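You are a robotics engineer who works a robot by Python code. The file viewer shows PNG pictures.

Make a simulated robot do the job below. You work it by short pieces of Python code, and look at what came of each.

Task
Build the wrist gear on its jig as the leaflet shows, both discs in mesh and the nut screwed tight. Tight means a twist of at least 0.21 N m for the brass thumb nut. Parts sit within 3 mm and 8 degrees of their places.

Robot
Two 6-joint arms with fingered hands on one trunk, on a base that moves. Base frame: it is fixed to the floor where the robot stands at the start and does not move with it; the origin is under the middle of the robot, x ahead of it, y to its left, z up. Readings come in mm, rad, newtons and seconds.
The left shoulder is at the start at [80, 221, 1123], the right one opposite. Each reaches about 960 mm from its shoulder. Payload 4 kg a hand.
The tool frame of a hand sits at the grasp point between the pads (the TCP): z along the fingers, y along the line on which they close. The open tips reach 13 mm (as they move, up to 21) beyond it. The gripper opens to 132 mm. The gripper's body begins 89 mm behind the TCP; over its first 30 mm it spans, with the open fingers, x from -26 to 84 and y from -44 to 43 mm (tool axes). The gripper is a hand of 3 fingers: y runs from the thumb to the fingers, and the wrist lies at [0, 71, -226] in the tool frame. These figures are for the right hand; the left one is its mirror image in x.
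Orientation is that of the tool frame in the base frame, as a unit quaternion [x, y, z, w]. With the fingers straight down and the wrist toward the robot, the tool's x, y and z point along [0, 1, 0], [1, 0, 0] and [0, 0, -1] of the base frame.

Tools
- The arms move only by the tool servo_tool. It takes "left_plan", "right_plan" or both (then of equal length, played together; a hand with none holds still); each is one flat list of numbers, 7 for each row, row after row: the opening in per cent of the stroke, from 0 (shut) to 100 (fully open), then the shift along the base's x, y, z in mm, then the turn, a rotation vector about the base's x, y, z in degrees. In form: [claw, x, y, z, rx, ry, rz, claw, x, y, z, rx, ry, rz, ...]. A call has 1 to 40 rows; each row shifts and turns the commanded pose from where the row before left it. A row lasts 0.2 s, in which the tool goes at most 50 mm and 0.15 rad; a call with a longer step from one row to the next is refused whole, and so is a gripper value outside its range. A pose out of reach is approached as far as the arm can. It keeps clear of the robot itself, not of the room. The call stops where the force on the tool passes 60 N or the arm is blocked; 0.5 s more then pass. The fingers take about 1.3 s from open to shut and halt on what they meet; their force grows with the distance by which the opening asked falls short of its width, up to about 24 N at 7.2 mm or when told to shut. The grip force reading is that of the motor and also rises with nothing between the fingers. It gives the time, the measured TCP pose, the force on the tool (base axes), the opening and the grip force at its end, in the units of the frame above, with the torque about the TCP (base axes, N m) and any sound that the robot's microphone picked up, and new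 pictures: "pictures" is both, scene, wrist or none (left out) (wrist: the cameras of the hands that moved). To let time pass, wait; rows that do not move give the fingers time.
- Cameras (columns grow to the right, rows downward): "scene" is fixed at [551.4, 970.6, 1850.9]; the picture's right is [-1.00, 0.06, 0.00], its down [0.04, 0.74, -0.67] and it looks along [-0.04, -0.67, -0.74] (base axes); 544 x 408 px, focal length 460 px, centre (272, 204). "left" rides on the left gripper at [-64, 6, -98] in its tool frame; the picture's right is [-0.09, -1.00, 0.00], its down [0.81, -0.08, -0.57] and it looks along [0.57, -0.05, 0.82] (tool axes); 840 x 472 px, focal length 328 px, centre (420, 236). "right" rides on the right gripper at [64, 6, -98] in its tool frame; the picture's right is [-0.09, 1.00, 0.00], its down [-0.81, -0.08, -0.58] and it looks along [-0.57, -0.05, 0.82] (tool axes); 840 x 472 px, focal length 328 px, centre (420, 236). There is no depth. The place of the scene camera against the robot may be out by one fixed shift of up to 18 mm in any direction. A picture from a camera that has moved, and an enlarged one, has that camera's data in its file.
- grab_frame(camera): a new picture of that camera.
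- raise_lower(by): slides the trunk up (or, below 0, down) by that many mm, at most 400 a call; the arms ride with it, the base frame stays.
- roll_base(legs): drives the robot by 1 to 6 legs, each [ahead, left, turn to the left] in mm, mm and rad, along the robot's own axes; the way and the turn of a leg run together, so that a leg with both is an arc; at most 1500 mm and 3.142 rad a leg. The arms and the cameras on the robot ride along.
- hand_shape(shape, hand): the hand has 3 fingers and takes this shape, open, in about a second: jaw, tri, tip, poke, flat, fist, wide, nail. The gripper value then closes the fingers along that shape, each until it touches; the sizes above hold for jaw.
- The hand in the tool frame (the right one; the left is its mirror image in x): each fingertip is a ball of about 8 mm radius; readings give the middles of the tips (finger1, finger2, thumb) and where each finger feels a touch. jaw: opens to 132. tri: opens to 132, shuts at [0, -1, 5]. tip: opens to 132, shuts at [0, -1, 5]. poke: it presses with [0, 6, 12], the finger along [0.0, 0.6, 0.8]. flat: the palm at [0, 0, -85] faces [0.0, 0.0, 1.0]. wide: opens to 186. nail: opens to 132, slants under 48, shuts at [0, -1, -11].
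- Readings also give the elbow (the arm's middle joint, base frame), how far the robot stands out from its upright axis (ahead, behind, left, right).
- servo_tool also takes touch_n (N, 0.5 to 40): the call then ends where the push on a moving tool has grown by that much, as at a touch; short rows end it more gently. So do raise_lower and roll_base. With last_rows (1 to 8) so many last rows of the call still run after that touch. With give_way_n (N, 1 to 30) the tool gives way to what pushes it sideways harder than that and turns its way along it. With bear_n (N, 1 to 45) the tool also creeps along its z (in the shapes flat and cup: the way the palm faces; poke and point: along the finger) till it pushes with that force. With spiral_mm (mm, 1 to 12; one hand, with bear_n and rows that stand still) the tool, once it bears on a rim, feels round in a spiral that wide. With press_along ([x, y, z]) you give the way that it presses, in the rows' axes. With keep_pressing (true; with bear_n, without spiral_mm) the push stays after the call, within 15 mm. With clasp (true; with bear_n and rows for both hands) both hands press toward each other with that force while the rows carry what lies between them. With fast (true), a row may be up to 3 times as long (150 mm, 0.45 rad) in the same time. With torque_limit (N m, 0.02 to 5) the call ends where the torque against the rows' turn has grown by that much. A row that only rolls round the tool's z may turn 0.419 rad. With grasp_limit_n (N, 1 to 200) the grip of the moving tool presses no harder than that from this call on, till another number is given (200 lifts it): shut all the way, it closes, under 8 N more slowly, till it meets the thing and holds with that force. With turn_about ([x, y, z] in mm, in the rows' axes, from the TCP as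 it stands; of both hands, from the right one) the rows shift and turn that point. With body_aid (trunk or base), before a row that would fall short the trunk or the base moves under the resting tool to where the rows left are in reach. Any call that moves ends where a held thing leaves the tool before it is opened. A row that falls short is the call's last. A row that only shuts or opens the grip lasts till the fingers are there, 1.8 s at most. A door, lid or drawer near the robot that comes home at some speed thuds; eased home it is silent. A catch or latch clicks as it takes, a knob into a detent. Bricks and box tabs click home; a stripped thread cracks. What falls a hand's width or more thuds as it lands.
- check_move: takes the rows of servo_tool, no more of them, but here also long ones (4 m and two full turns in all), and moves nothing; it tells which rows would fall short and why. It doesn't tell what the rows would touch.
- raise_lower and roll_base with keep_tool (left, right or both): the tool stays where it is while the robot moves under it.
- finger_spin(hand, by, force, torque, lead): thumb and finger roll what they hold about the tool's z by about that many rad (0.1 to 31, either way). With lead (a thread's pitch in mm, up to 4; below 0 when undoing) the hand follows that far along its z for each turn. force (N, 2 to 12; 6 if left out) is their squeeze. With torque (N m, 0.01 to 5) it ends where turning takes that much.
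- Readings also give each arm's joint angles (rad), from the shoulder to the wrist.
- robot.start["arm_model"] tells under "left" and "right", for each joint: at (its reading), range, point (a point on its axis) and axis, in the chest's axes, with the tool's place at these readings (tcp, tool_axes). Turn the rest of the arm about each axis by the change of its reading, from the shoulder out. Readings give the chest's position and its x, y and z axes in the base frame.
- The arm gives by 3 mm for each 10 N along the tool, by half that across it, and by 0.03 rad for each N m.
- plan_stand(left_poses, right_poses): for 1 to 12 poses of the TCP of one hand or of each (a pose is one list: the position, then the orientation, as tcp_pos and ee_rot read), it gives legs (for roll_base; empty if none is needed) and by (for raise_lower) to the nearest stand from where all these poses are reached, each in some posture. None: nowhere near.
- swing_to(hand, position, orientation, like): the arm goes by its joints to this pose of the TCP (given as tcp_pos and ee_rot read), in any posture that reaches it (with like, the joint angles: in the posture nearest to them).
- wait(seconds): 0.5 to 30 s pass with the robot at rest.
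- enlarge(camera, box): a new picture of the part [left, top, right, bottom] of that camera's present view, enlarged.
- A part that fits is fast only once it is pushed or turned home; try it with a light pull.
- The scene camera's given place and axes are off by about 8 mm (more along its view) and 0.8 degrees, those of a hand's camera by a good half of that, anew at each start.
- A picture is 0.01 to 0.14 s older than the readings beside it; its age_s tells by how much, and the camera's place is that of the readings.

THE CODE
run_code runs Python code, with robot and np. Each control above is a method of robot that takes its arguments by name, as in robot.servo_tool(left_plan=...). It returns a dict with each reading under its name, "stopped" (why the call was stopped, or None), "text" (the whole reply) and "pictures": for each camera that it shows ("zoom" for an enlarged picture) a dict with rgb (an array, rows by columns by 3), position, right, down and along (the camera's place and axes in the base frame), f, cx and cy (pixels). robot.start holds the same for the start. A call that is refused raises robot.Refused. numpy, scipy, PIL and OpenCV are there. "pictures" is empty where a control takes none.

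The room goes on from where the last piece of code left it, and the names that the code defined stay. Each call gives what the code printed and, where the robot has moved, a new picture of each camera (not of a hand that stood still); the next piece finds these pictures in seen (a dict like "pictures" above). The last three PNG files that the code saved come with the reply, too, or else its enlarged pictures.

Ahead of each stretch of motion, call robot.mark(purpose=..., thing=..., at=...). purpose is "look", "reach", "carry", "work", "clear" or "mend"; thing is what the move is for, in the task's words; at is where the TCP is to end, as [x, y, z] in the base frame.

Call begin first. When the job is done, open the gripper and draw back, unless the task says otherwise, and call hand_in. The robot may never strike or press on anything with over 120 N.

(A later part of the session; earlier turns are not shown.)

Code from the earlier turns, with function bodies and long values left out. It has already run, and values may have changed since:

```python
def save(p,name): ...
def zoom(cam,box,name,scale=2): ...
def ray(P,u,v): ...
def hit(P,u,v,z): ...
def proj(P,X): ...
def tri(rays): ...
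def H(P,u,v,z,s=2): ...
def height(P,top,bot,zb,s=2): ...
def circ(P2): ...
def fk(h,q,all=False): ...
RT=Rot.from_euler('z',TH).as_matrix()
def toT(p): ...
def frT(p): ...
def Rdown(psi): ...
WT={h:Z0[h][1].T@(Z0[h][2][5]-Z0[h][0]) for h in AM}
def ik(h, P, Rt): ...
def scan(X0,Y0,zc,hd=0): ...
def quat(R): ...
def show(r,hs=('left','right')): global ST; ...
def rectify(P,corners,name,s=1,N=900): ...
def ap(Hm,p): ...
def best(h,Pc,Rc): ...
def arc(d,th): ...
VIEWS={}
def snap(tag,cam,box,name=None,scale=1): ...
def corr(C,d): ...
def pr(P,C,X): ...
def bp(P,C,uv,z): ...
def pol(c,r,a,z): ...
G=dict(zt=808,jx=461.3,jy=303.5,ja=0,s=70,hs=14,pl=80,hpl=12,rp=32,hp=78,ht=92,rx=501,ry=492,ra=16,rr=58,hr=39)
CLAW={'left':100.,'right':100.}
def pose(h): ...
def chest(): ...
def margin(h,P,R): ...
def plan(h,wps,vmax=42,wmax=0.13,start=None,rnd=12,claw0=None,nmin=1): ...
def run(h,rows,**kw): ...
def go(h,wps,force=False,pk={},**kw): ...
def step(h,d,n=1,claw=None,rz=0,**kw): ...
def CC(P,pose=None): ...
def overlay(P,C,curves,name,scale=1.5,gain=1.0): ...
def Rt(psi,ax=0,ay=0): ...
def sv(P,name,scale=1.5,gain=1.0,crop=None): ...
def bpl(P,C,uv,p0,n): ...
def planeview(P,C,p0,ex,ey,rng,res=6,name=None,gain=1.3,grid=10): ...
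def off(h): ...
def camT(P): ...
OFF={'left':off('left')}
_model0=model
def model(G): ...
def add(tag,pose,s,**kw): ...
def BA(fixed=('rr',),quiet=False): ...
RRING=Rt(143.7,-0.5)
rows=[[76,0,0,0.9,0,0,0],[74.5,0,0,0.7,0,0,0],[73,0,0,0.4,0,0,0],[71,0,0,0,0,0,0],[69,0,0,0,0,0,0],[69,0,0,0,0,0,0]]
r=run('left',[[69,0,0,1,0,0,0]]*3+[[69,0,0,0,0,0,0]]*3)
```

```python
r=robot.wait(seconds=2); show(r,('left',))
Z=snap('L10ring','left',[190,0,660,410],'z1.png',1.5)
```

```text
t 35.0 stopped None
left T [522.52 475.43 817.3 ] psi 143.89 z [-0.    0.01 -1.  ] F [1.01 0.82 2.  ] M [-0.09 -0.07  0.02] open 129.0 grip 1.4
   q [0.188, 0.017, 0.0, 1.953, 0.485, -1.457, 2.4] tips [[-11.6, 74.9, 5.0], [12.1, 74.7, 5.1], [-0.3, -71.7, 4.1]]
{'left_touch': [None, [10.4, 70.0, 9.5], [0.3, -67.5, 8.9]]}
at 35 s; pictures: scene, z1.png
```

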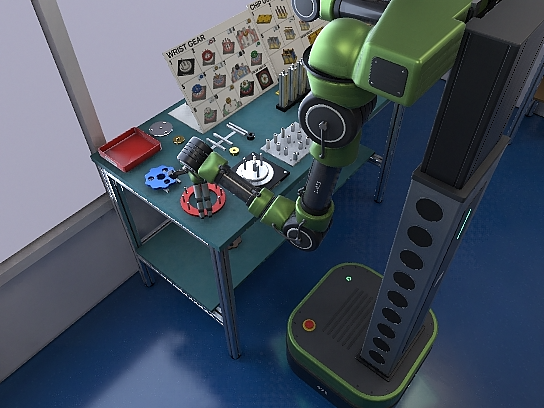

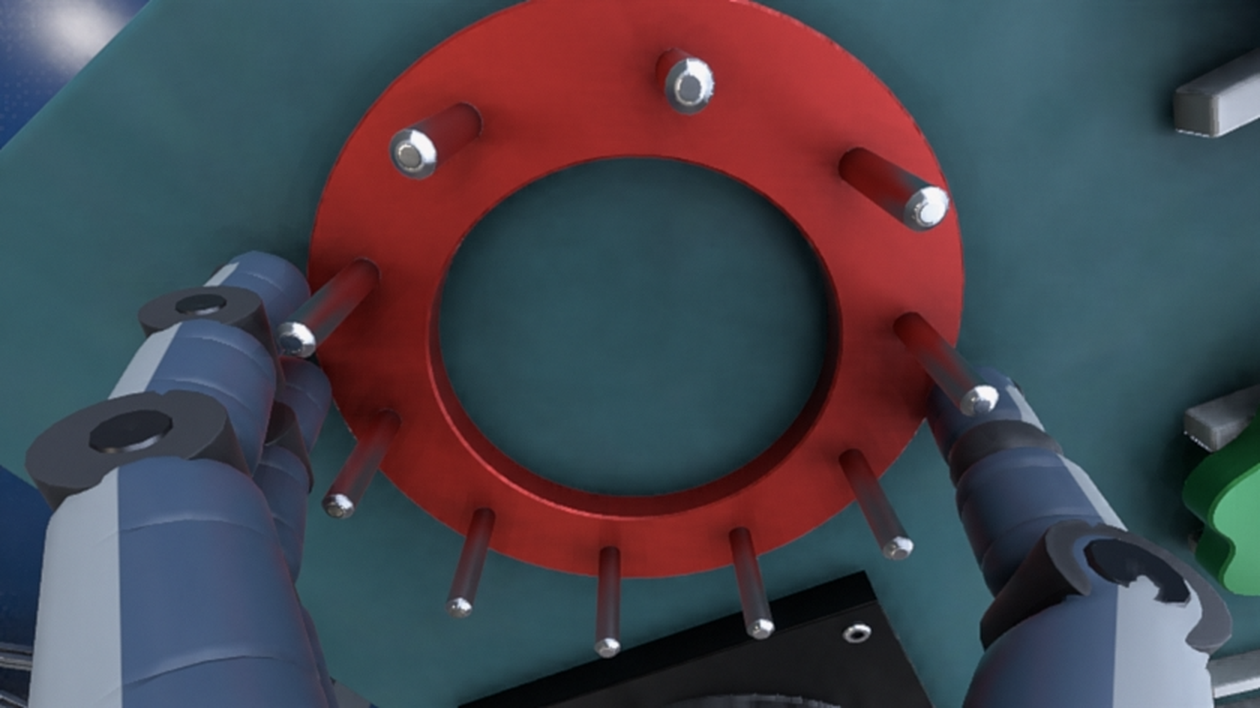

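```python
def u(a): return np.array([np.cos(np.radians(a)),np.sin(np.radians(a)),0.])
for th in [107.7,143.7,71.7]:
  for tilt in [-8,8]:
    out=[]
    for c,z in [((521,476.5),825),((521,476.5),925),((463.5,296),925),((463.5,296),845)]:
        c=np.array([*c,z]); out.append((round(margin('left',c+55*u(th),Rt(th,tilt))[1],2),round(margin('right',c-55*u(th),Rt(th+180,tilt))[1],2)))
    print(th,tilt,(Rt(th,tilt)@WT['left'])@u(th),np.array(out).tolist())
for p in [(560,250,960),(560,300,960),(580,330,950),(540,200,980)]:
    print(p,[(psi,round(float(margin('right',p,Rt(psi))[1]),2)) for psi in [230,240,250,260,270,280]])
Z=snap('L10ring','left',[190,0,660,410])
```

```text
107.7 -8 38.59558096623202 [[0.1, 0.5], [-0.13, 0.28], [0.03, -0.04], [0.25, 0.14]]
107.7 8 101.39666916995975 [[0.11, 0.54], [-0.06, 0.36], [0.18, 0.05], [0.36, 0.19]]
143.7 -8 38.59558096623202 [[0.39, 0.35], [0.11, 0.1], [0.09, -0.29], [0.14, -0.12]]
143.7 8 101.39666916995975 [[0.49, -1.0], [0.3, 0.1], [0.1, -0.29], [0.25, -0.16]]
71.7 -8 38.59558096623202 [[-0.17, 0.35], [-0.38, 0.29], [-0.23, 0.18], [-0.05, 0.4]]
71.7 8 101.39666916995975 [[-0.24, 0.45], [-0.39, 0.34], [-0.18, 0.38], [-0.06, 0.52]]
(560, 250, 960) [(230, 0.2), (240, 0.34), (250, 0.28), (260, 0.22), (270, 0.14), (280, 0.06)]
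(560, 300, 960) [(230, 0.14), (240, 0.29), (250, 0.34), (260, 0.28), (270, 0.21), (280, 0.13)]
(580, 330, 950) [(230, 0.13), (240, 0.29), (250, 0.42), (260, 0.36), (270, 0.29), (280, 0.21)]
(540, 200, 980) [(230, 0.23), (240, 0.22), (250, 0.16), (260, 0.1), (270, 0.02), (280, -0.06)]
at 35 s; pictures: 080_zoom.png
```

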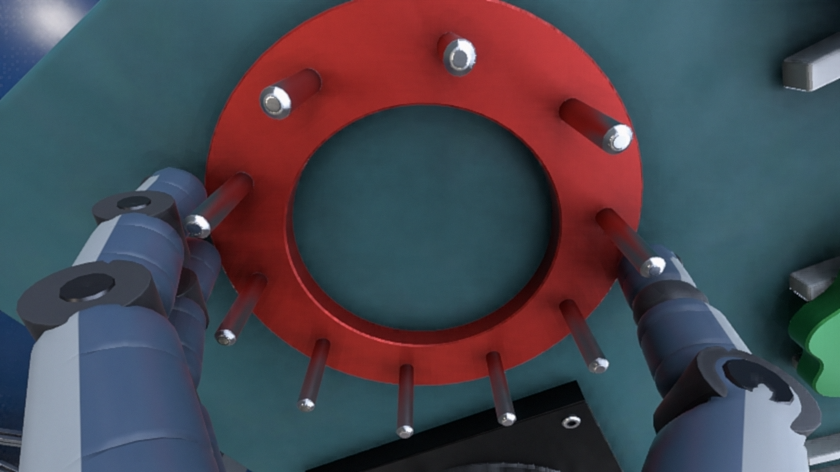

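```python
robot.mark(purpose='mend',thing='red ring',at=frT([503,533,870]).tolist())
r=run('left',[[77,0,0,0,0,0,0]],pictures='none',grasp_limit_n=200)
r=robot.raise_lower(by=50); show(r)
def swing(h,P,R):
    q,m=margin(h,P,R); print('like',q,m); assert m>0.02
    r=robot.swing_to(hand=h,position=frT(P).tolist(),orientation=quat(RT@R),like=q.tolist()); show(r,(h,)); return r
robot.mark(purpose='mend',thing='red ring',at=frT([560,290,975]).tolist())
r=swing('right',np.array([560,290,975.]),Rt(262))
```

```text
t 36.0 stopped None
left T [521.9 475.8 816.2] psi 143.78 z [-0.    0.01 -1.  ] F [0.  0.  0.4] M [ 0.01 -0.01  0.02] open 142.3 grip 0.0
   q [0.188, 0.017, 0.0, 1.95, 0.483, -1.459, 2.4] tips [[-11.7, 79.7, 2.0], [12.2, 80.2, 2.6], [0.3, -81.5, 0.9]]
["left joints allow a turn about the tool's z of: [0.873, -0.524]"]
t 37.1 stopped None
left T [521.31 475.11 866.1 ] psi 143.78 z [-0.    0.01 -1.  ] F [ 0.06 -0.21  0.9 ] M [ 0.01 -0.    0.02] open 141.8 grip 0.1
   q [0.187, 0.017, 0.0, 1.948, 0.482, -1.456, 2.4] tips [[-11.7, 79.7, 2.0], [12.2, 80.2, 2.6], [0.3, -81.5, 0.9]]
right T [ 271.77    7.71 1420.9 ] psi 359.61 z [-0.  0. -1.] F [ 0.42 -0.15  0.6 ] M [-0.03  0.01 -0.01] open 131.6 grip 0.0
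   q [-0.01, 1.351, 0.0, 2.276, -0.007, 1.958, 0.005] tips [[11.6, 74.0, 5.1], [-12.1, 74.0, 4.2], [1.0, -74.9, 4.6]]
like [-0.44  0.45  0.    1.68  0.58 -1.68  2.34] 0.32925622997788495
t 44.1 stopped None
right T [560.93 289.63 975.4 ] psi 262.11 z [-0. -0. -1.] F [ 0.41 -0.44  0.4 ] M [ 0.01 -0.   -0.02] open 131.6 grip 0.1
   q [-0.442, 0.447, 0.0, 1.691, 0.576, -1.691, 2.347] tips [[11.6, 74.0, 5.1], [-12.1, 74.0, 4.2], [1.0, -74.9, 4.6]]
at 44 s; pictures: scene, right, left
```

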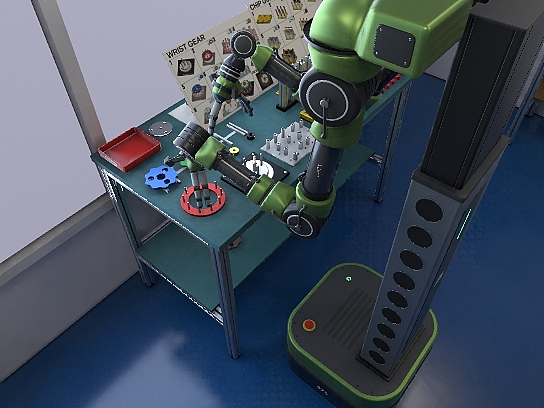

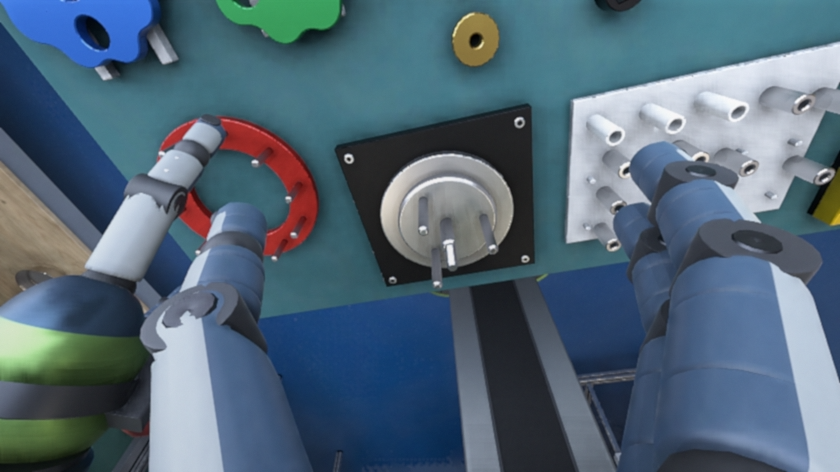

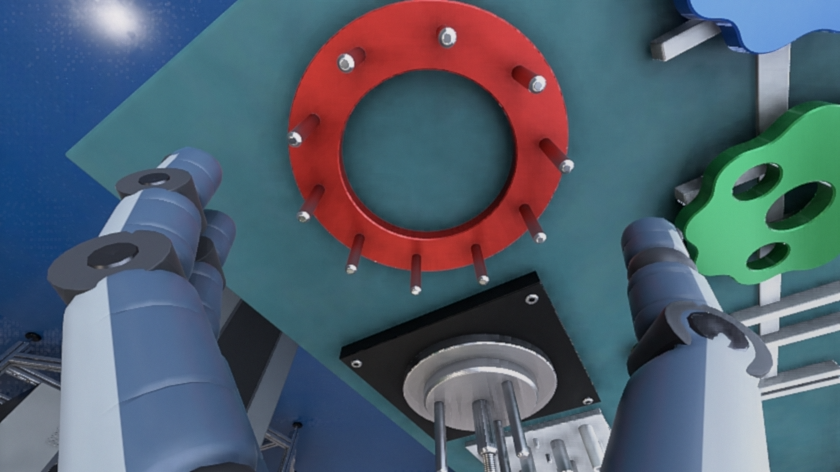

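```python
Z=snap('R1jig','right',[320,95,560,300],'z1.png',1.5)
Z=snap('R1ring','right',[150,105,340,275],'z2.png',1.5)
Z=snap('L11ring','left',[260,0,600,310],'z3.png',1.5)
snap('R1rack','right',[560,40,840,260]); snap('R1nut','right',[420,0,660,80]); snap('L11jig','left',[330,260,610,472]); snap('L11green','left',[660,90,840,300])
P=VIEWS['R1jig'];print(P['R'].T@(P['position']-P['tcp']))
```

```text
[ 63.6    5.23 -97.32]
at 44 s; pictures: z1.png, z2.png, z3.png
```

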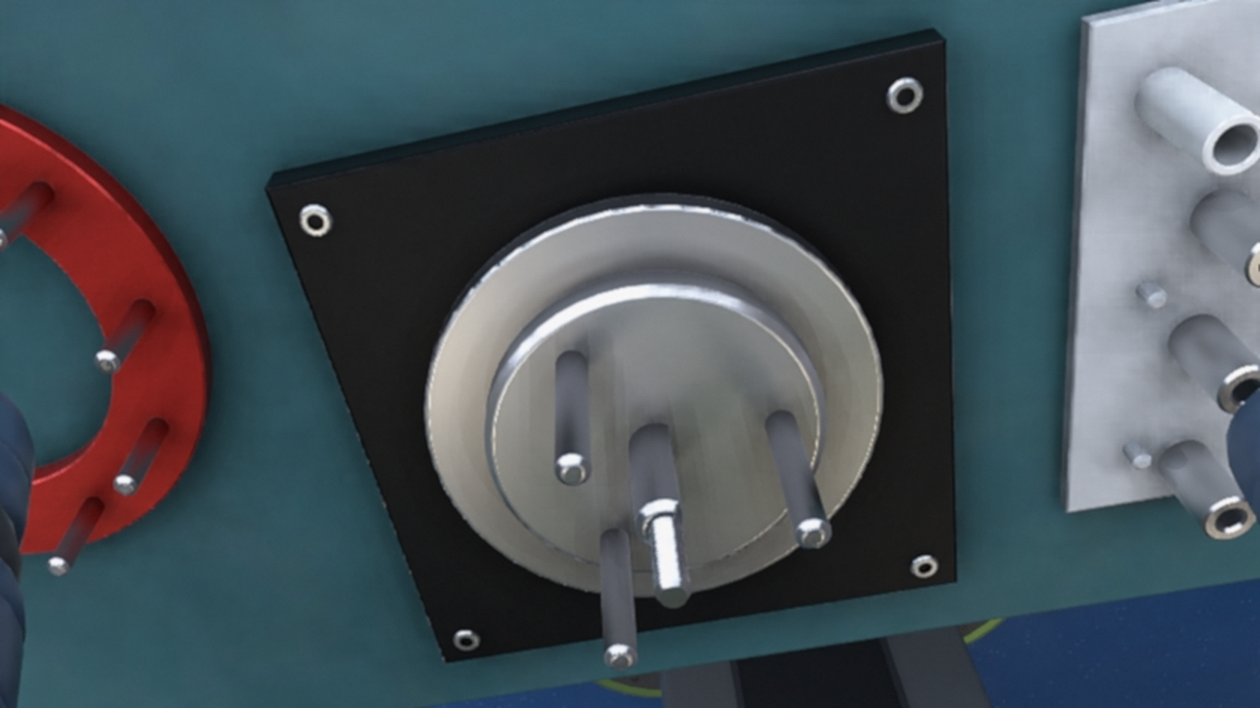

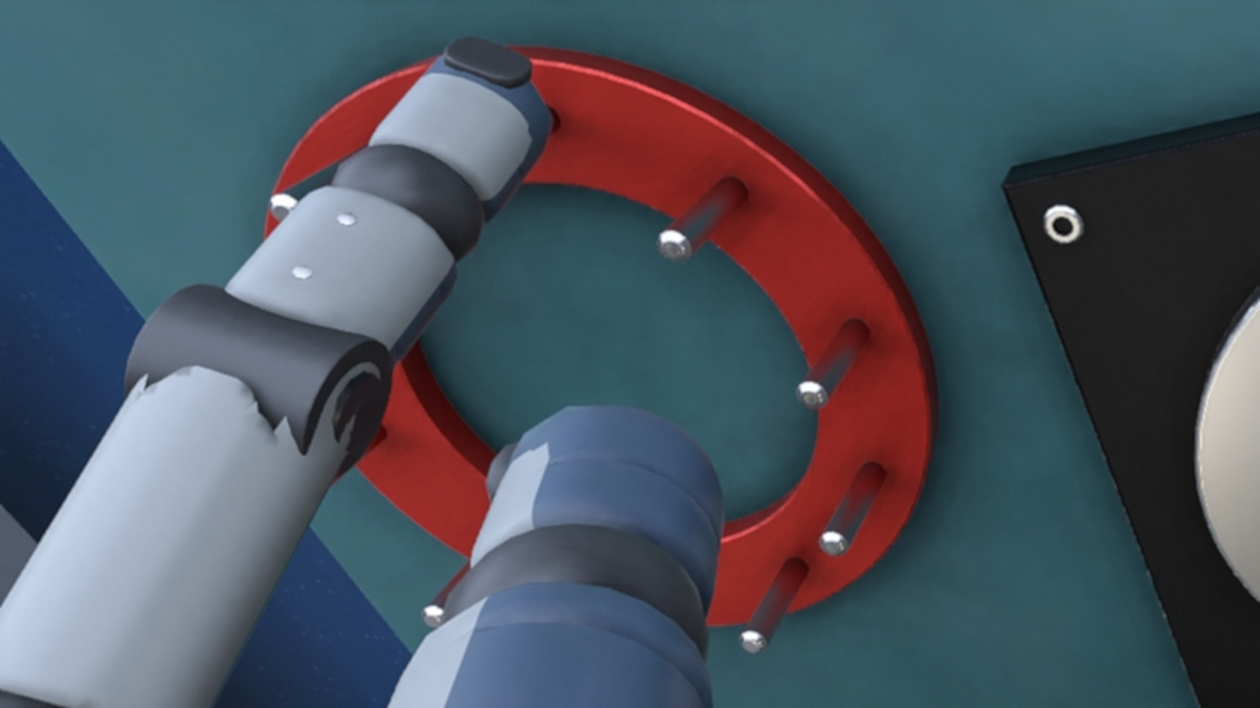

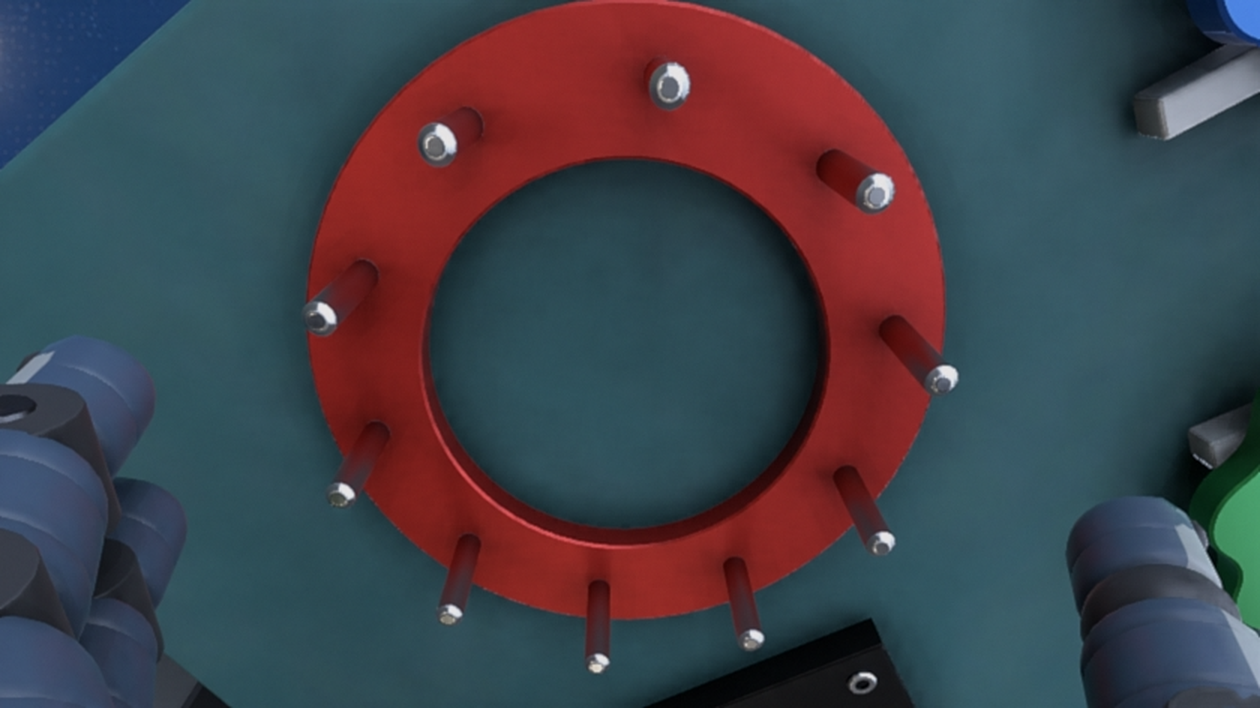

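```python
OFF['right']=np.array([63.8,5.7,-97.8])
G.update(rx5=521,ry5=476.5,ra5=17.7)
def model(G):
    M=_model0(G)
    for s in '245': M['rpin'+s]=pol((G['rx'+s],G['ry'+s]),G['rr'],np.arange(10)*36+G['ra'+s],G['zt']+G['hr'])
    return M
add('R1jig','R1',1.5,screw=[(315,221),(905,96),(924,567),(466,641)],ctop=[(265,189),(945,41),(956,581),(445,661)],cbot=[(274,172),(934,28)],opin=[(571,473),(815,538),(619,661)],thr=[(673,597)])
add('R1ring','R1',1.5,rpin5=[(672,248),(810,398),(831,547),(752,644),(431,618)])
add('L11ring','L11',1.5,rpin5=[(435,146),(671,89),(877,196),(942,383),(882,546),(752,642),(597,666),(450,616),(340,497),(317,319)],screw=[(863,683)])
g,DC,DP=BA(); G.update(g)
def go2(wl,wr,check=False,pk={},**kw):
    a,ml=plan('left',wl,**pk); b,mr=plan('right',wr,**pk); n=max(len(a),len(b))
    a,ml=plan('left',wl,nmin=n,**pk); b,mr=plan('right',wr,nmin=n,**pk); print('margins',ml,mr,n)
    if check: return robot.check_move(left_plan=a.ravel().tolist(),right_plan=b.ravel().tolist())
    assert min(ml,mr)>0.01
    return run2(a,b,**kw)
def run2(a,b,**kw):
    a=np.asarray(a,float);b=np.asarray(b,float)
    r=robot.servo_tool(left_plan=a.ravel().tolist(),right_plan=b.ravel().tolist(),**kw); CLAW['left']=a[-1,0]; CLAW['right']=b[-1,0]; show(r); return r
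rc=np.array([G['rx5'],G['ry5'],0]); th=G['ra5']+90; ez=np.array([0,0,1.])
RL=Rt(th,8); RR=Rt(th+180,8)
r=go2([(rc+60*u(th)+870*ez,RL,3),(rc+60*u(th)+828*ez,None,3),(rc+50*u(th)+828*ez,None,3)],[(rc-60*u(th)+890*ez,RR,3),(rc-60*u(th)+828*ez,None,3),(rc-50*u(th)+828*ez,None,3)],check=True); print(r['text'])
```

```text
R1jig screw [(0, 21.0, -6.0), (3, 26.0, -2.0), (2, 17.0, 1.0), (1, 14.0, -2.0)]
R1jig ctop [(0, 22.0, -6.0), (3, 27.0, -2.0), (2, 16.0, -0.0), (1, 14.0, -4.0)]
R1jig cbot [(0, 22.0, -6.0), (3, 27.0, -2.0)]
R1jig opin [(0, 23.0, -4.0), (2, 25.0, -2.0), (1, 19.0, -2.0)]
R1jig thr [(0, 23.0, -2.0)]
R1ring rpin5 [(8, 29.0, -8.0), (7, 27.0, -6.0), (6, 23.0, -5.0), (5, 21.0, -6.0), (3, 17.0, -9.0)]
L11ring rpin5 [(2, 4.0, 5.0), (1, 5.0, 7.0), (0, 3.0, 6.0), (9, 1.0, 5.0), (8, 2.0, 4.0), (7, 2.0, 3.0), (6, 2.0, 3.0), (5, 3.0, 2.0), (4, 3.0, 2.0), (3, 3.0, 3.0)]
L11ring screw [(0, 3.0, 1.0)]
rms 0.81 zt=799.28(0.50) jx=463.43(0.61) jy=295.37(0.82) ja=-0.53(0.15) s=70.14(0.11) hs=12.66(0.24) pl=79.87(0.11) hpl=10.84(0.25) rp=32.00(0.10) hp=76.84(0.26) ht=88.61(0.29) rx=509.84(0.77) ry=482.05(0.93) ra=15.09(0.15) hr=37.88(0.31) rx2=521.10(0.79) ry2=475.98(0.94) ra2=17.56(0.17) rx4=511.16(0.72) ry4=481.74(0.94) ra4=15.22(0.19) rx5=520.76(0.80) ry5=475.38(0.92) ra5=17.28(0.18)
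left [-2.15 -1.79  2.09] [ 0.36 -0.33 -0.12] sd [0.99 0.72 0.72]
right [-7.53  1.02  1.51] [ 0.    0.11 -0.49] sd [1.24 0.98 0.87]
scene [0.14 9.11 1.69] [0.23 0.09 0.93] sd [3.83 3.44 2.14]
L0 [ 0.08  0.02 -0.08] [-0.01  0.07 -0.04]
L1 [0.37 0.09 0.88] [0.04 0.02 0.01]
L11 [-0.45 -0.18 -0.13] [ 0.02 -0.1   0.03]
L2 [-0.1   0.43  0.21] [-0.03 -0.02  0.04]
L3 [ 0.01 -0.14 -0.63] [-0.03  0.01  0.  ]
L4 [-0.05 -0.2   0.19] [-0.   -0.04 -0.02]
L6 [ 0.06  0.05 -0.17] [ 0.04  0.02 -0.03]
R1 [-0.05  0.02  0.02] [ 0.    0.01 -0.02]
S [0. 0. 0.] [0. 0. 0.]
margins 0.12460007614477964 0.3429250271782507 8
every row is in reach
left fingertips at the last pose, as now bent (base frame): [[772.0, 98.0, 815.0], [751.0, 108.0, 815.0], [691.0, -40.0, 839.0]]
right fingertips at the last pose, as now bent (base frame): [[661.0, -127.0, 812.0], [640.0, -117.0, 812.0], [716.0, 10.0, 834.0]]
at 44 s; pictures: scene
```

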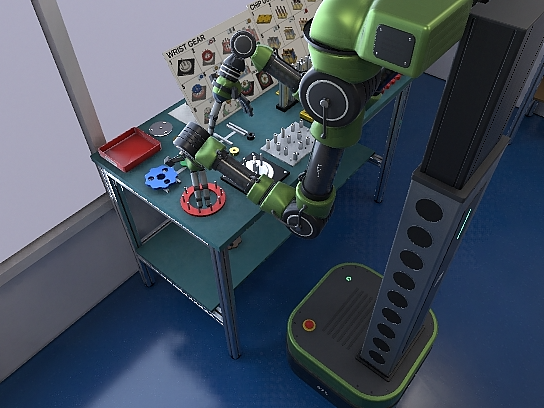

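```python
robot.mark(purpose='mend',thing='red ring',at=frT(rc+58*u(th)+828*ez).tolist())
r=go2([(rc+45*u(th)+885*ez,Rt(th+8,5),10),(rc+59*u(th)+875*ez,RL,3,15),(rc+59*u(th)+858*ez,None,3,15)],[(rc-66*u(th)+890*ez,RR,3,28),(rc-59*u(th)+875*ez,None,3,15),(rc-59*u(th)+858*ez,None,3,15)])
```

```text
margins 0.10585857983046809 0.34263407213587027 9
t 47.3 stopped None
left T [502.97 531.84 859.2 ] psi 107.15 z [ 0.04 -0.14 -0.99] F [ 0.06 -0.21  0.1 ] M [0.01 0.03 0.02] open 5.3 grip 0.0
   q [0.45, 0.113, 0.0, 1.773, 0.888, -1.883, 1.716] tips [[-11.1, 11.0, 5.2], [11.4, 11.2, 5.2], [-0.5, -12.1, 4.6]]
right T [536.99 419.3  857.8 ] psi 287.03 z [-0.04  0.13 -0.99] F [-0.14  0.   -0.1 ] M [-0.01  0.02 -0.02] open 4.2 grip 0.0
   q [-0.592, 0.538, 0.0, 1.154, 0.803, -1.436, 1.852] tips [[11.6, 9.2, 5.6], [-12.4, 8.1, 4.6], [0.3, -9.5, 2.6]]
["left joints allow a turn about the tool's z of: [0.175, -1.396]", "right joints allow a turn about the tool's z of: [1.047, -1.745]"]
at 47 s; pictures: scene, right, left
```

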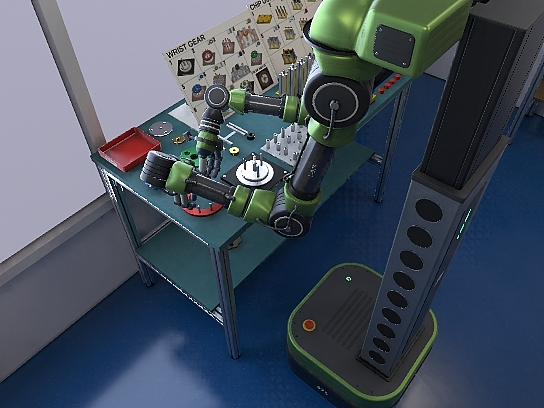

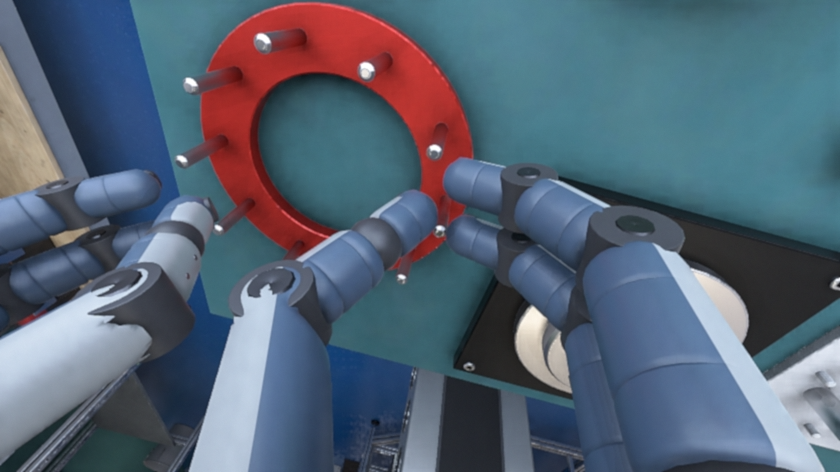

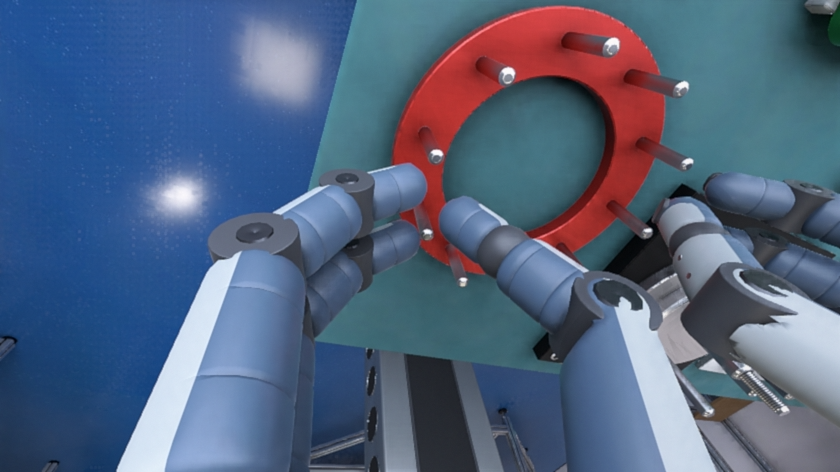

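```python
Z=snap('R2ring','right',[160,0,500,300],'z1.png',1.5)
Z=snap('L12ring','left',[380,0,720,300],'z2.png',1.5)
Z=snap('R2all','right',[0,0,840,472]); Z=snap('L12all','left',[0,0,840,472])
P=VIEWS['R2all']; p0=toT(P['tcp']); R=RT.T@P['R']
planeview(P,CC(P),p0,R[:,1],R[:,2],[-70,70,-70,30],7,'z3.png')
```

```text
at 47 s; pictures: z1.png, z2.png, z3.png
```

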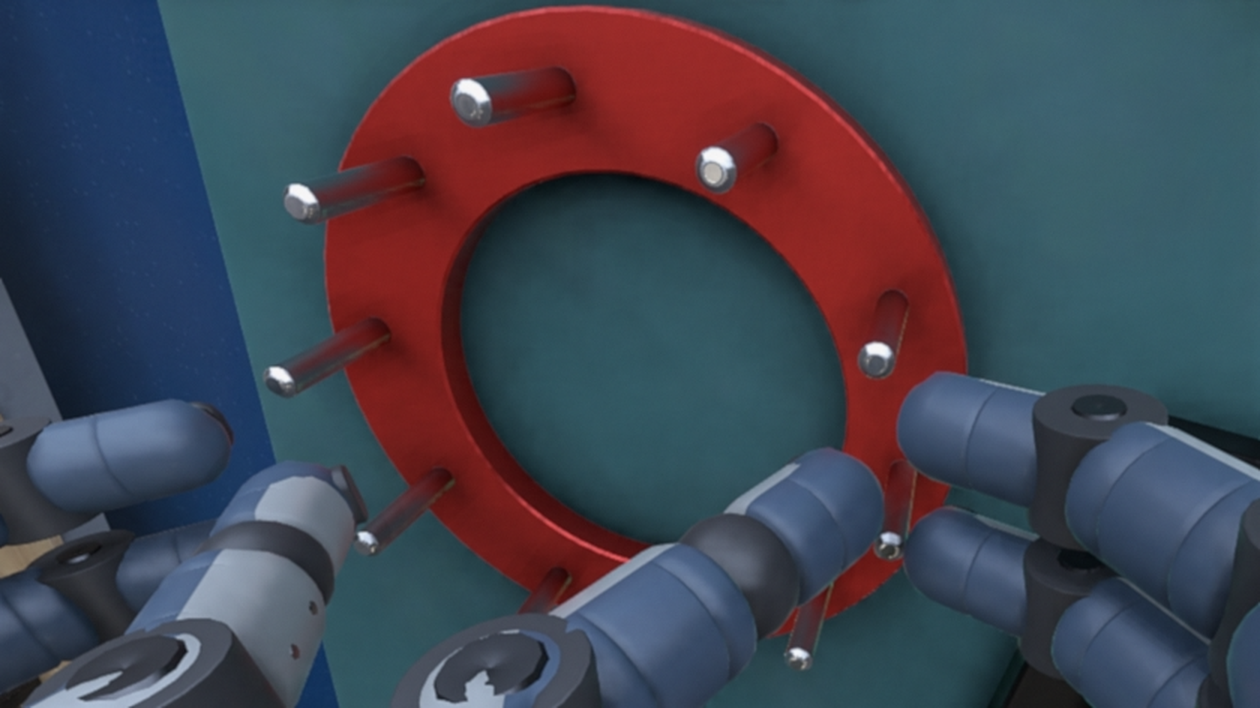

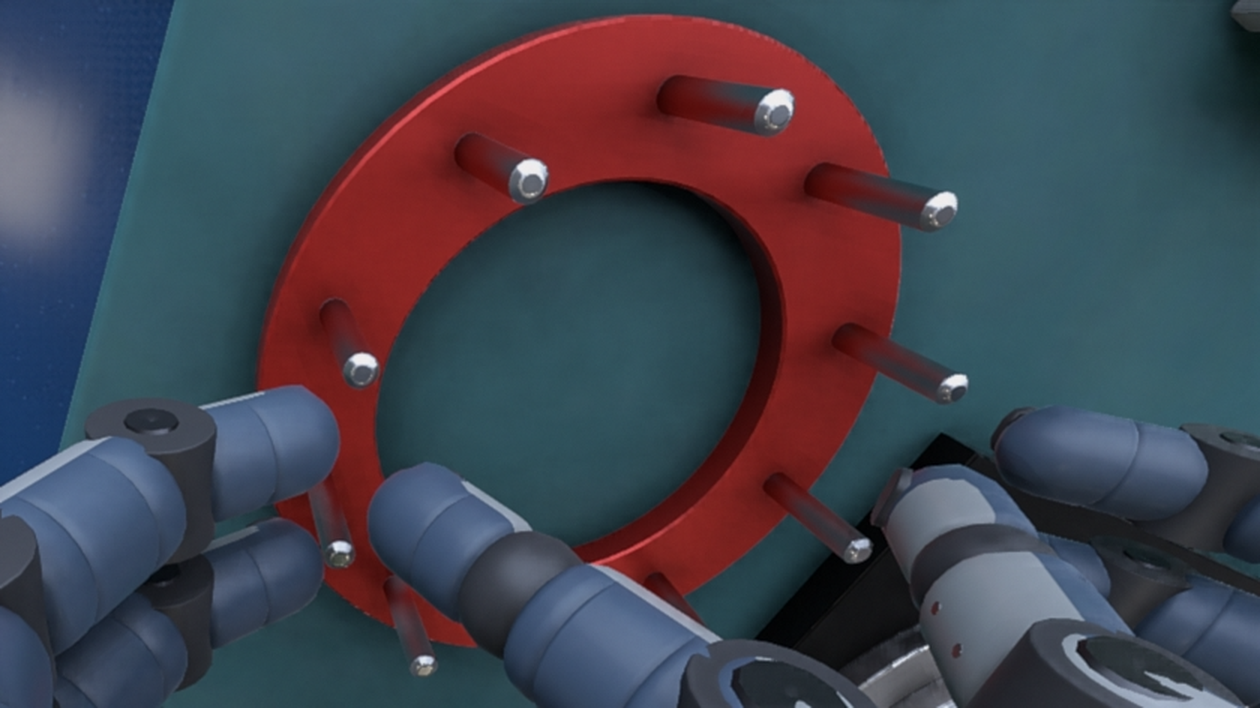

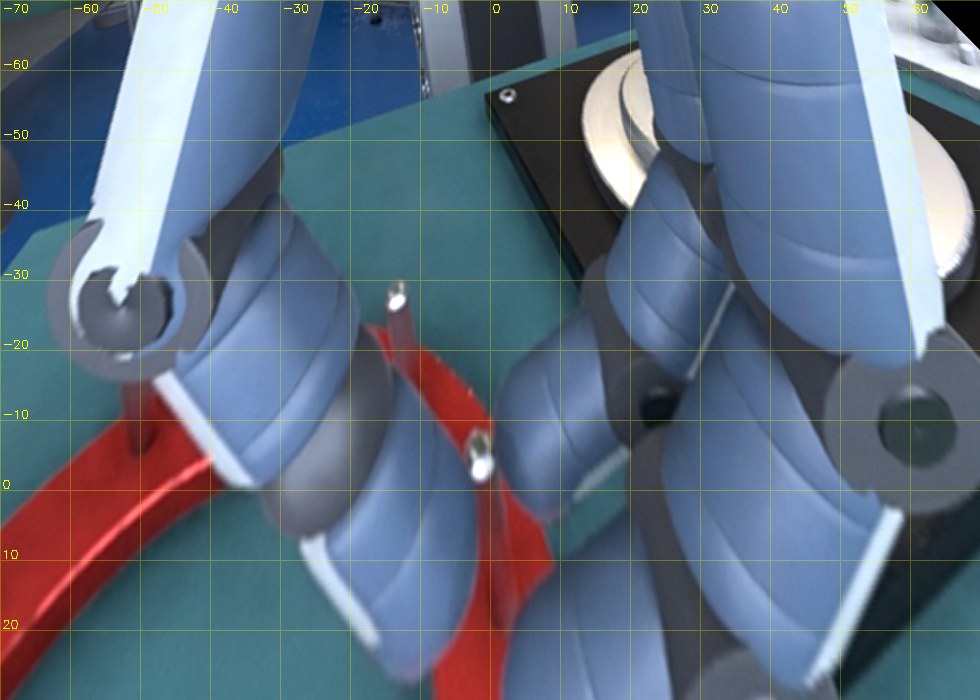

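```python
add('R2ring','R2',1.5,rpin5=[(713,173),(467,103),(295,205),(275,383),(365,545),(797,659),(888,547),(876,362)])
add('L12ring','L12',1.5,rpin5=[(531,184),(778,115),(945,214),(957,392),(861,553),(424,667),(340,556),(362,372)])
g,DC,DP=BA(); G.update(g)
rc=np.array([G['rx5'],G['ry5'],0]); th=G['ra5']+90
for tag,ps in [('R2ring','R2'),('L12ring','L12')]:
    P=VIEWS[tag]; print(tag,'true-ish tcp',toT(P['tcp'])+ (CC(P,ps)[0]-CC(P)[0]),P['R'].T@(P['position']-P['tcp']))
for t in [16,22,26]:
    print(t,[round(float(margin('right',np.array([*c,z])-58*u(th),Rt(th+180,t))[1]),2) for c,z in [((521,476.5),830),((521,476.5),925),((463.5,296),925),((463.5,296),845)]])
print([round(float(margin('left',np.array([*c,z])+58*u(th),Rt(th,8))[1]),2) for c,z in [((521,476.5),830),((521,476.5),880),((500,420),925),((463.5,296),925),((463.5,296),845)]])
```

```text
R2ring rpin5 [(9, -6.0, 9.0), (0, -5.0, 9.0), (1, -4.0, 8.0), (2, -3.0, 6.0), (3, -1.0, 5.0), (6, -3.0, 3.0), (7, -4.0, 4.0), (8, -4.0, 6.0)]
L12ring rpin5 [(1, 5.0, 1.0), (0, 5.0, 1.0), (9, 6.0, 1.0), (8, 5.0, 1.0), (7, 4.0, 0.0), (4, 3.0, -1.0), (3, 4.0, -0.0), (2, 4.0, 0.0)]
rms 0.81 zt=799.39(0.54) jx=462.97(0.52) jy=294.76(0.58) ja=-0.47(0.13) s=70.15(0.11) hs=12.68(0.24) pl=79.88(0.11) hpl=10.88(0.25) rp=32.01(0.10) hp=76.83(0.26) ht=88.59(0.29) rx=509.18(0.57) ry=481.48(0.66) ra=15.14(0.12) hr=37.85(0.31) rx2=520.45(0.60) ry2=475.45(0.68) ra2=17.63(0.15) rx4=510.59(0.60) ry4=481.33(0.75) ra4=15.29(0.17) rx5=520.08(0.59) ry5=474.88(0.61) ra5=17.38(0.14)
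left [-2.62 -1.2   2.42] [ 0.33 -0.32 -0.19] sd [0.65 0.57 0.7 ]
right [-6.57  0.21  1.19] [-0.19  0.15 -0.42] sd [0.85 0.75 0.77]
scene [1.85 9.18 1.84] [0.24 0.05 0.88] sd [3.6  3.44 2.07]
L0 [-0.13 -0.05 -0.13] [-0.    0.06 -0.02]
L1 [0.47 0.12 0.95] [0.04 0.03 0.02]
L11 [-0.39 -0.16 -0.09] [ 0.02 -0.07  0.01]
L12 [-0.17 -0.01 -0.06] [-0.03 -0.1  -0.06]
L2 [-0.02  0.49  0.27] [-0.02 -0.    0.05]
L3 [ 0.1  -0.08 -0.55] [-0.03  0.02  0.01]
L4 [ 0.04 -0.27  0.17] [ 0.   -0.03 -0.01]
L6 [ 0.12  0.07 -0.13] [ 0.04  0.04 -0.02]
R1 [-0.37  0.28  0.23] [ 0.01 -0.01 -0.12]
R2 [ 0.27 -0.27 -0.2 ] [-0.02  0.02  0.07]
S [0. 0. 0.] [0. 0. 0.]
R2ring true-ish tcp [537.38 419.1  857.77] [ 64.69   4.85 -98.11]
L12ring true-ish tcp [502.94 532.02 859.22] [-63.01   4.93 -97.52]
16 [0.64, 0.48, 0.16, 0.28]
22 [0.64, 0.5, 0.18, 0.27]
26 [0.63, 0.51, 0.19, 0.27]
[0.19, 0.1, 0.08, 0.29, 0.46]
at 47 s; pictures: none, as the robot has not moved
```

```python
RL=Rt(th,8); RR=Rt(th+180,22)
r=go2([(rc+59*u(th)+845*ez,RL,3,12),(rc+58*u(th)+830*ez,None,3,10)],[(rc-62*u(th)+846*ez,RR,3,12),(rc-62*u(th)+831.3*ez,None,3,10)],pictures='none')
d=frT(u(th))*0.8
r=run2([[3,*(-d),0,0,0]]*12,[[3,*d,0,0,0]]*12,touch_n=5)
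```

```text
margins 0.13311715209231778 0.584120793698196 5
t 48.8 stopped None
left T [503.77 529.98 828.5 ] psi 107.47 z [ 0.05 -0.13 -0.99] F [ 0.14 -0.    0.9 ] M [ 0.    0.01 -0.01] open 5.3 grip 0.1
   q [0.445, 0.094, 0.0, 1.71, 0.866, -1.819, 1.656] tips [[-11.1, 11.0, 5.2], [11.4, 11.2, 5.2], [-0.5, -12.1, 4.6]]
right T [540.29 415.95 830.7 ] psi 287.48 z [-0.12  0.36 -0.93] F [-0.08 -0.35  0.7 ] M [ 0.    0.04 -0.02] open 3.8 grip 0.1
   q [-0.499, 0.52, 0.0, 1.014, 1.084, -1.389, 1.627] tips [[12.2, 10.0, 5.0], [-12.4, 9.7, 4.8], [0.2, -11.2, 4.2]]
["left joints allow a turn about the tool's z of: [0.175, -1.396]", "right joints allow a turn about the tool's z of: [1.047, -1.396]"]
t 51.9 stopped stopped in row 12 (left hand): the force on the tool changed by as much as was asked; the commanded pose now lies on the row's line, as far along as the tool got
left T [503.59 523.62 828.4 ] psi 107.70 z [ 0.05 -0.13 -0.99] F [-2.51  4.1  -2.  ] M [-0.01 -0.01  0.07] open 5.4 grip 0.1
   q [0.429, 0.089, 0.0, 1.717, 0.864, -1.808, 1.669] tips [[-11.8, 12.1, 5.8], [11.4, 11.2, 5.2], [-0.5, -12.1, 4.6]]
right T [538.1  423.79 831.8 ] psi 287.37 z [-0.12  0.36 -0.93] F [ 1.93 -4.51 -0.4 ] M [-0.04 -0.01 -0.02] open 4.9 grip 0.0
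   q [-0.513, 0.525, 0.0, 1.007, 1.08, -1.375, 1.634] tips [[12.2, 12.3, 5.5], [-11.9, 11.6, 5.3], [0.2, -11.2, 4.2]]
["left joints allow a turn about the tool's z of: [0.349, -1.222]", "right joints allow a turn about the tool's z of: [1.047, -1.222]", "stopped in row 12 (left hand): the force on the tool changed by as much as was asked; the commanded pose now lies on the row's line, as far along as the tool got"]
{'left_touch': [[-15.0, 8.1, 6.0], [16.5, 7.2, 6.3], None], 'right_touch': [[15.2, 7.7, 9.2], [-17.1, 6.6, 6.7], None]}
at 52 s; pictures: scene, right, left
```

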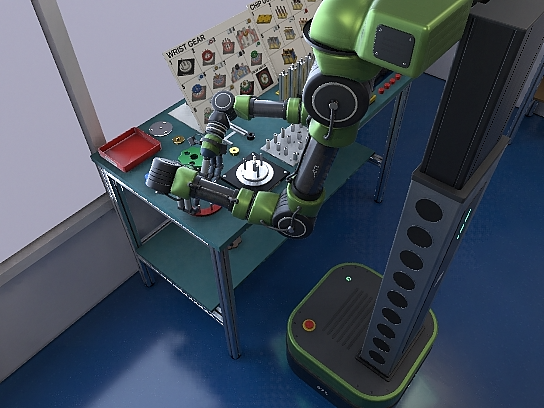

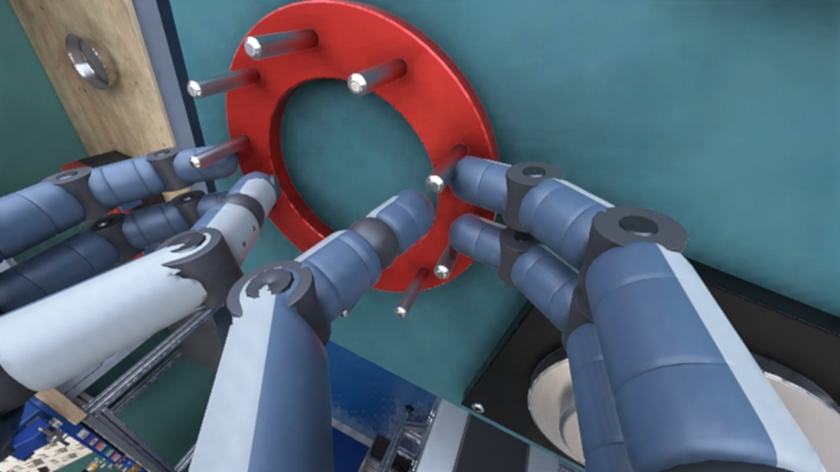

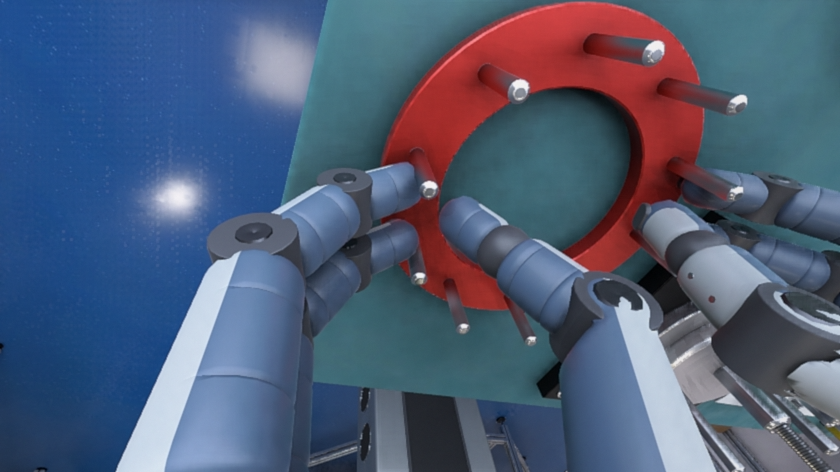

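```python
snap('L13ring','left',[380,0,760,360]); snap('R3ring','right',[170,0,520,330])
robot.mark(purpose='carry',thing='red ring',at=frT([445.5,345,850]).tolist())
d=frT(u(th))*1.0
r=run2([[3,*(-d),0,0,0]]+[[3,0,0,z,0,0,0] for z in (4,6,5)],[[3,*d,0,0,0]]+[[3,0,0,z,0,0,0] for z in (4,6,5)])
Z=snap('L14ring','left',[380,0,760,360],'z1.png',1.5); Z=snap('R4ring','right',[170,0,520,330],'z2.png',1.5)
```

```text
t 53.4 stopped None
left T [502.93 522.72 844.6 ] psi 107.84 z [ 0.05 -0.13 -0.99] F [-2.72  6.65 -1.5 ] M [0.05 0.02 0.01] open 5.2 grip 0.1
   q [0.429, 0.093, 0.0, 1.758, 0.871, -1.834, 1.703] tips [[-12.5, 12.1, 5.8], [11.6, 10.4, 5.7], [-0.5, -12.1, 4.6]]
right T [538.22 423.08 844.4 ] psi 287.40 z [-0.12  0.35 -0.93] F [ 1.81 -6.42 -1.5 ] M [-0.07 -0.03 -0.04] open 4.2 grip 0.0
   q [-0.515, 0.515, 0.0, 1.066, 1.07, -1.396, 1.679] tips [[12.5, 11.4, 6.2], [-11.8, 11.1, 4.7], [0.2, -11.2, 4.2]]
["left joints allow a turn about the tool's z of: [0.175, -1.222]", "right joints allow a turn about the tool's z of: [1.047, -4.887]"]
{'left_touch': [[-14.4, 6.7, 5.5], [15.5, 6.9, 5.9], None], 'right_touch': [[15.7, 6.4, 9.9], [-17.4, 6.8, 9.9], None]}
at 53 s; pictures: scene, right, left, z1.png, z2.png
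```

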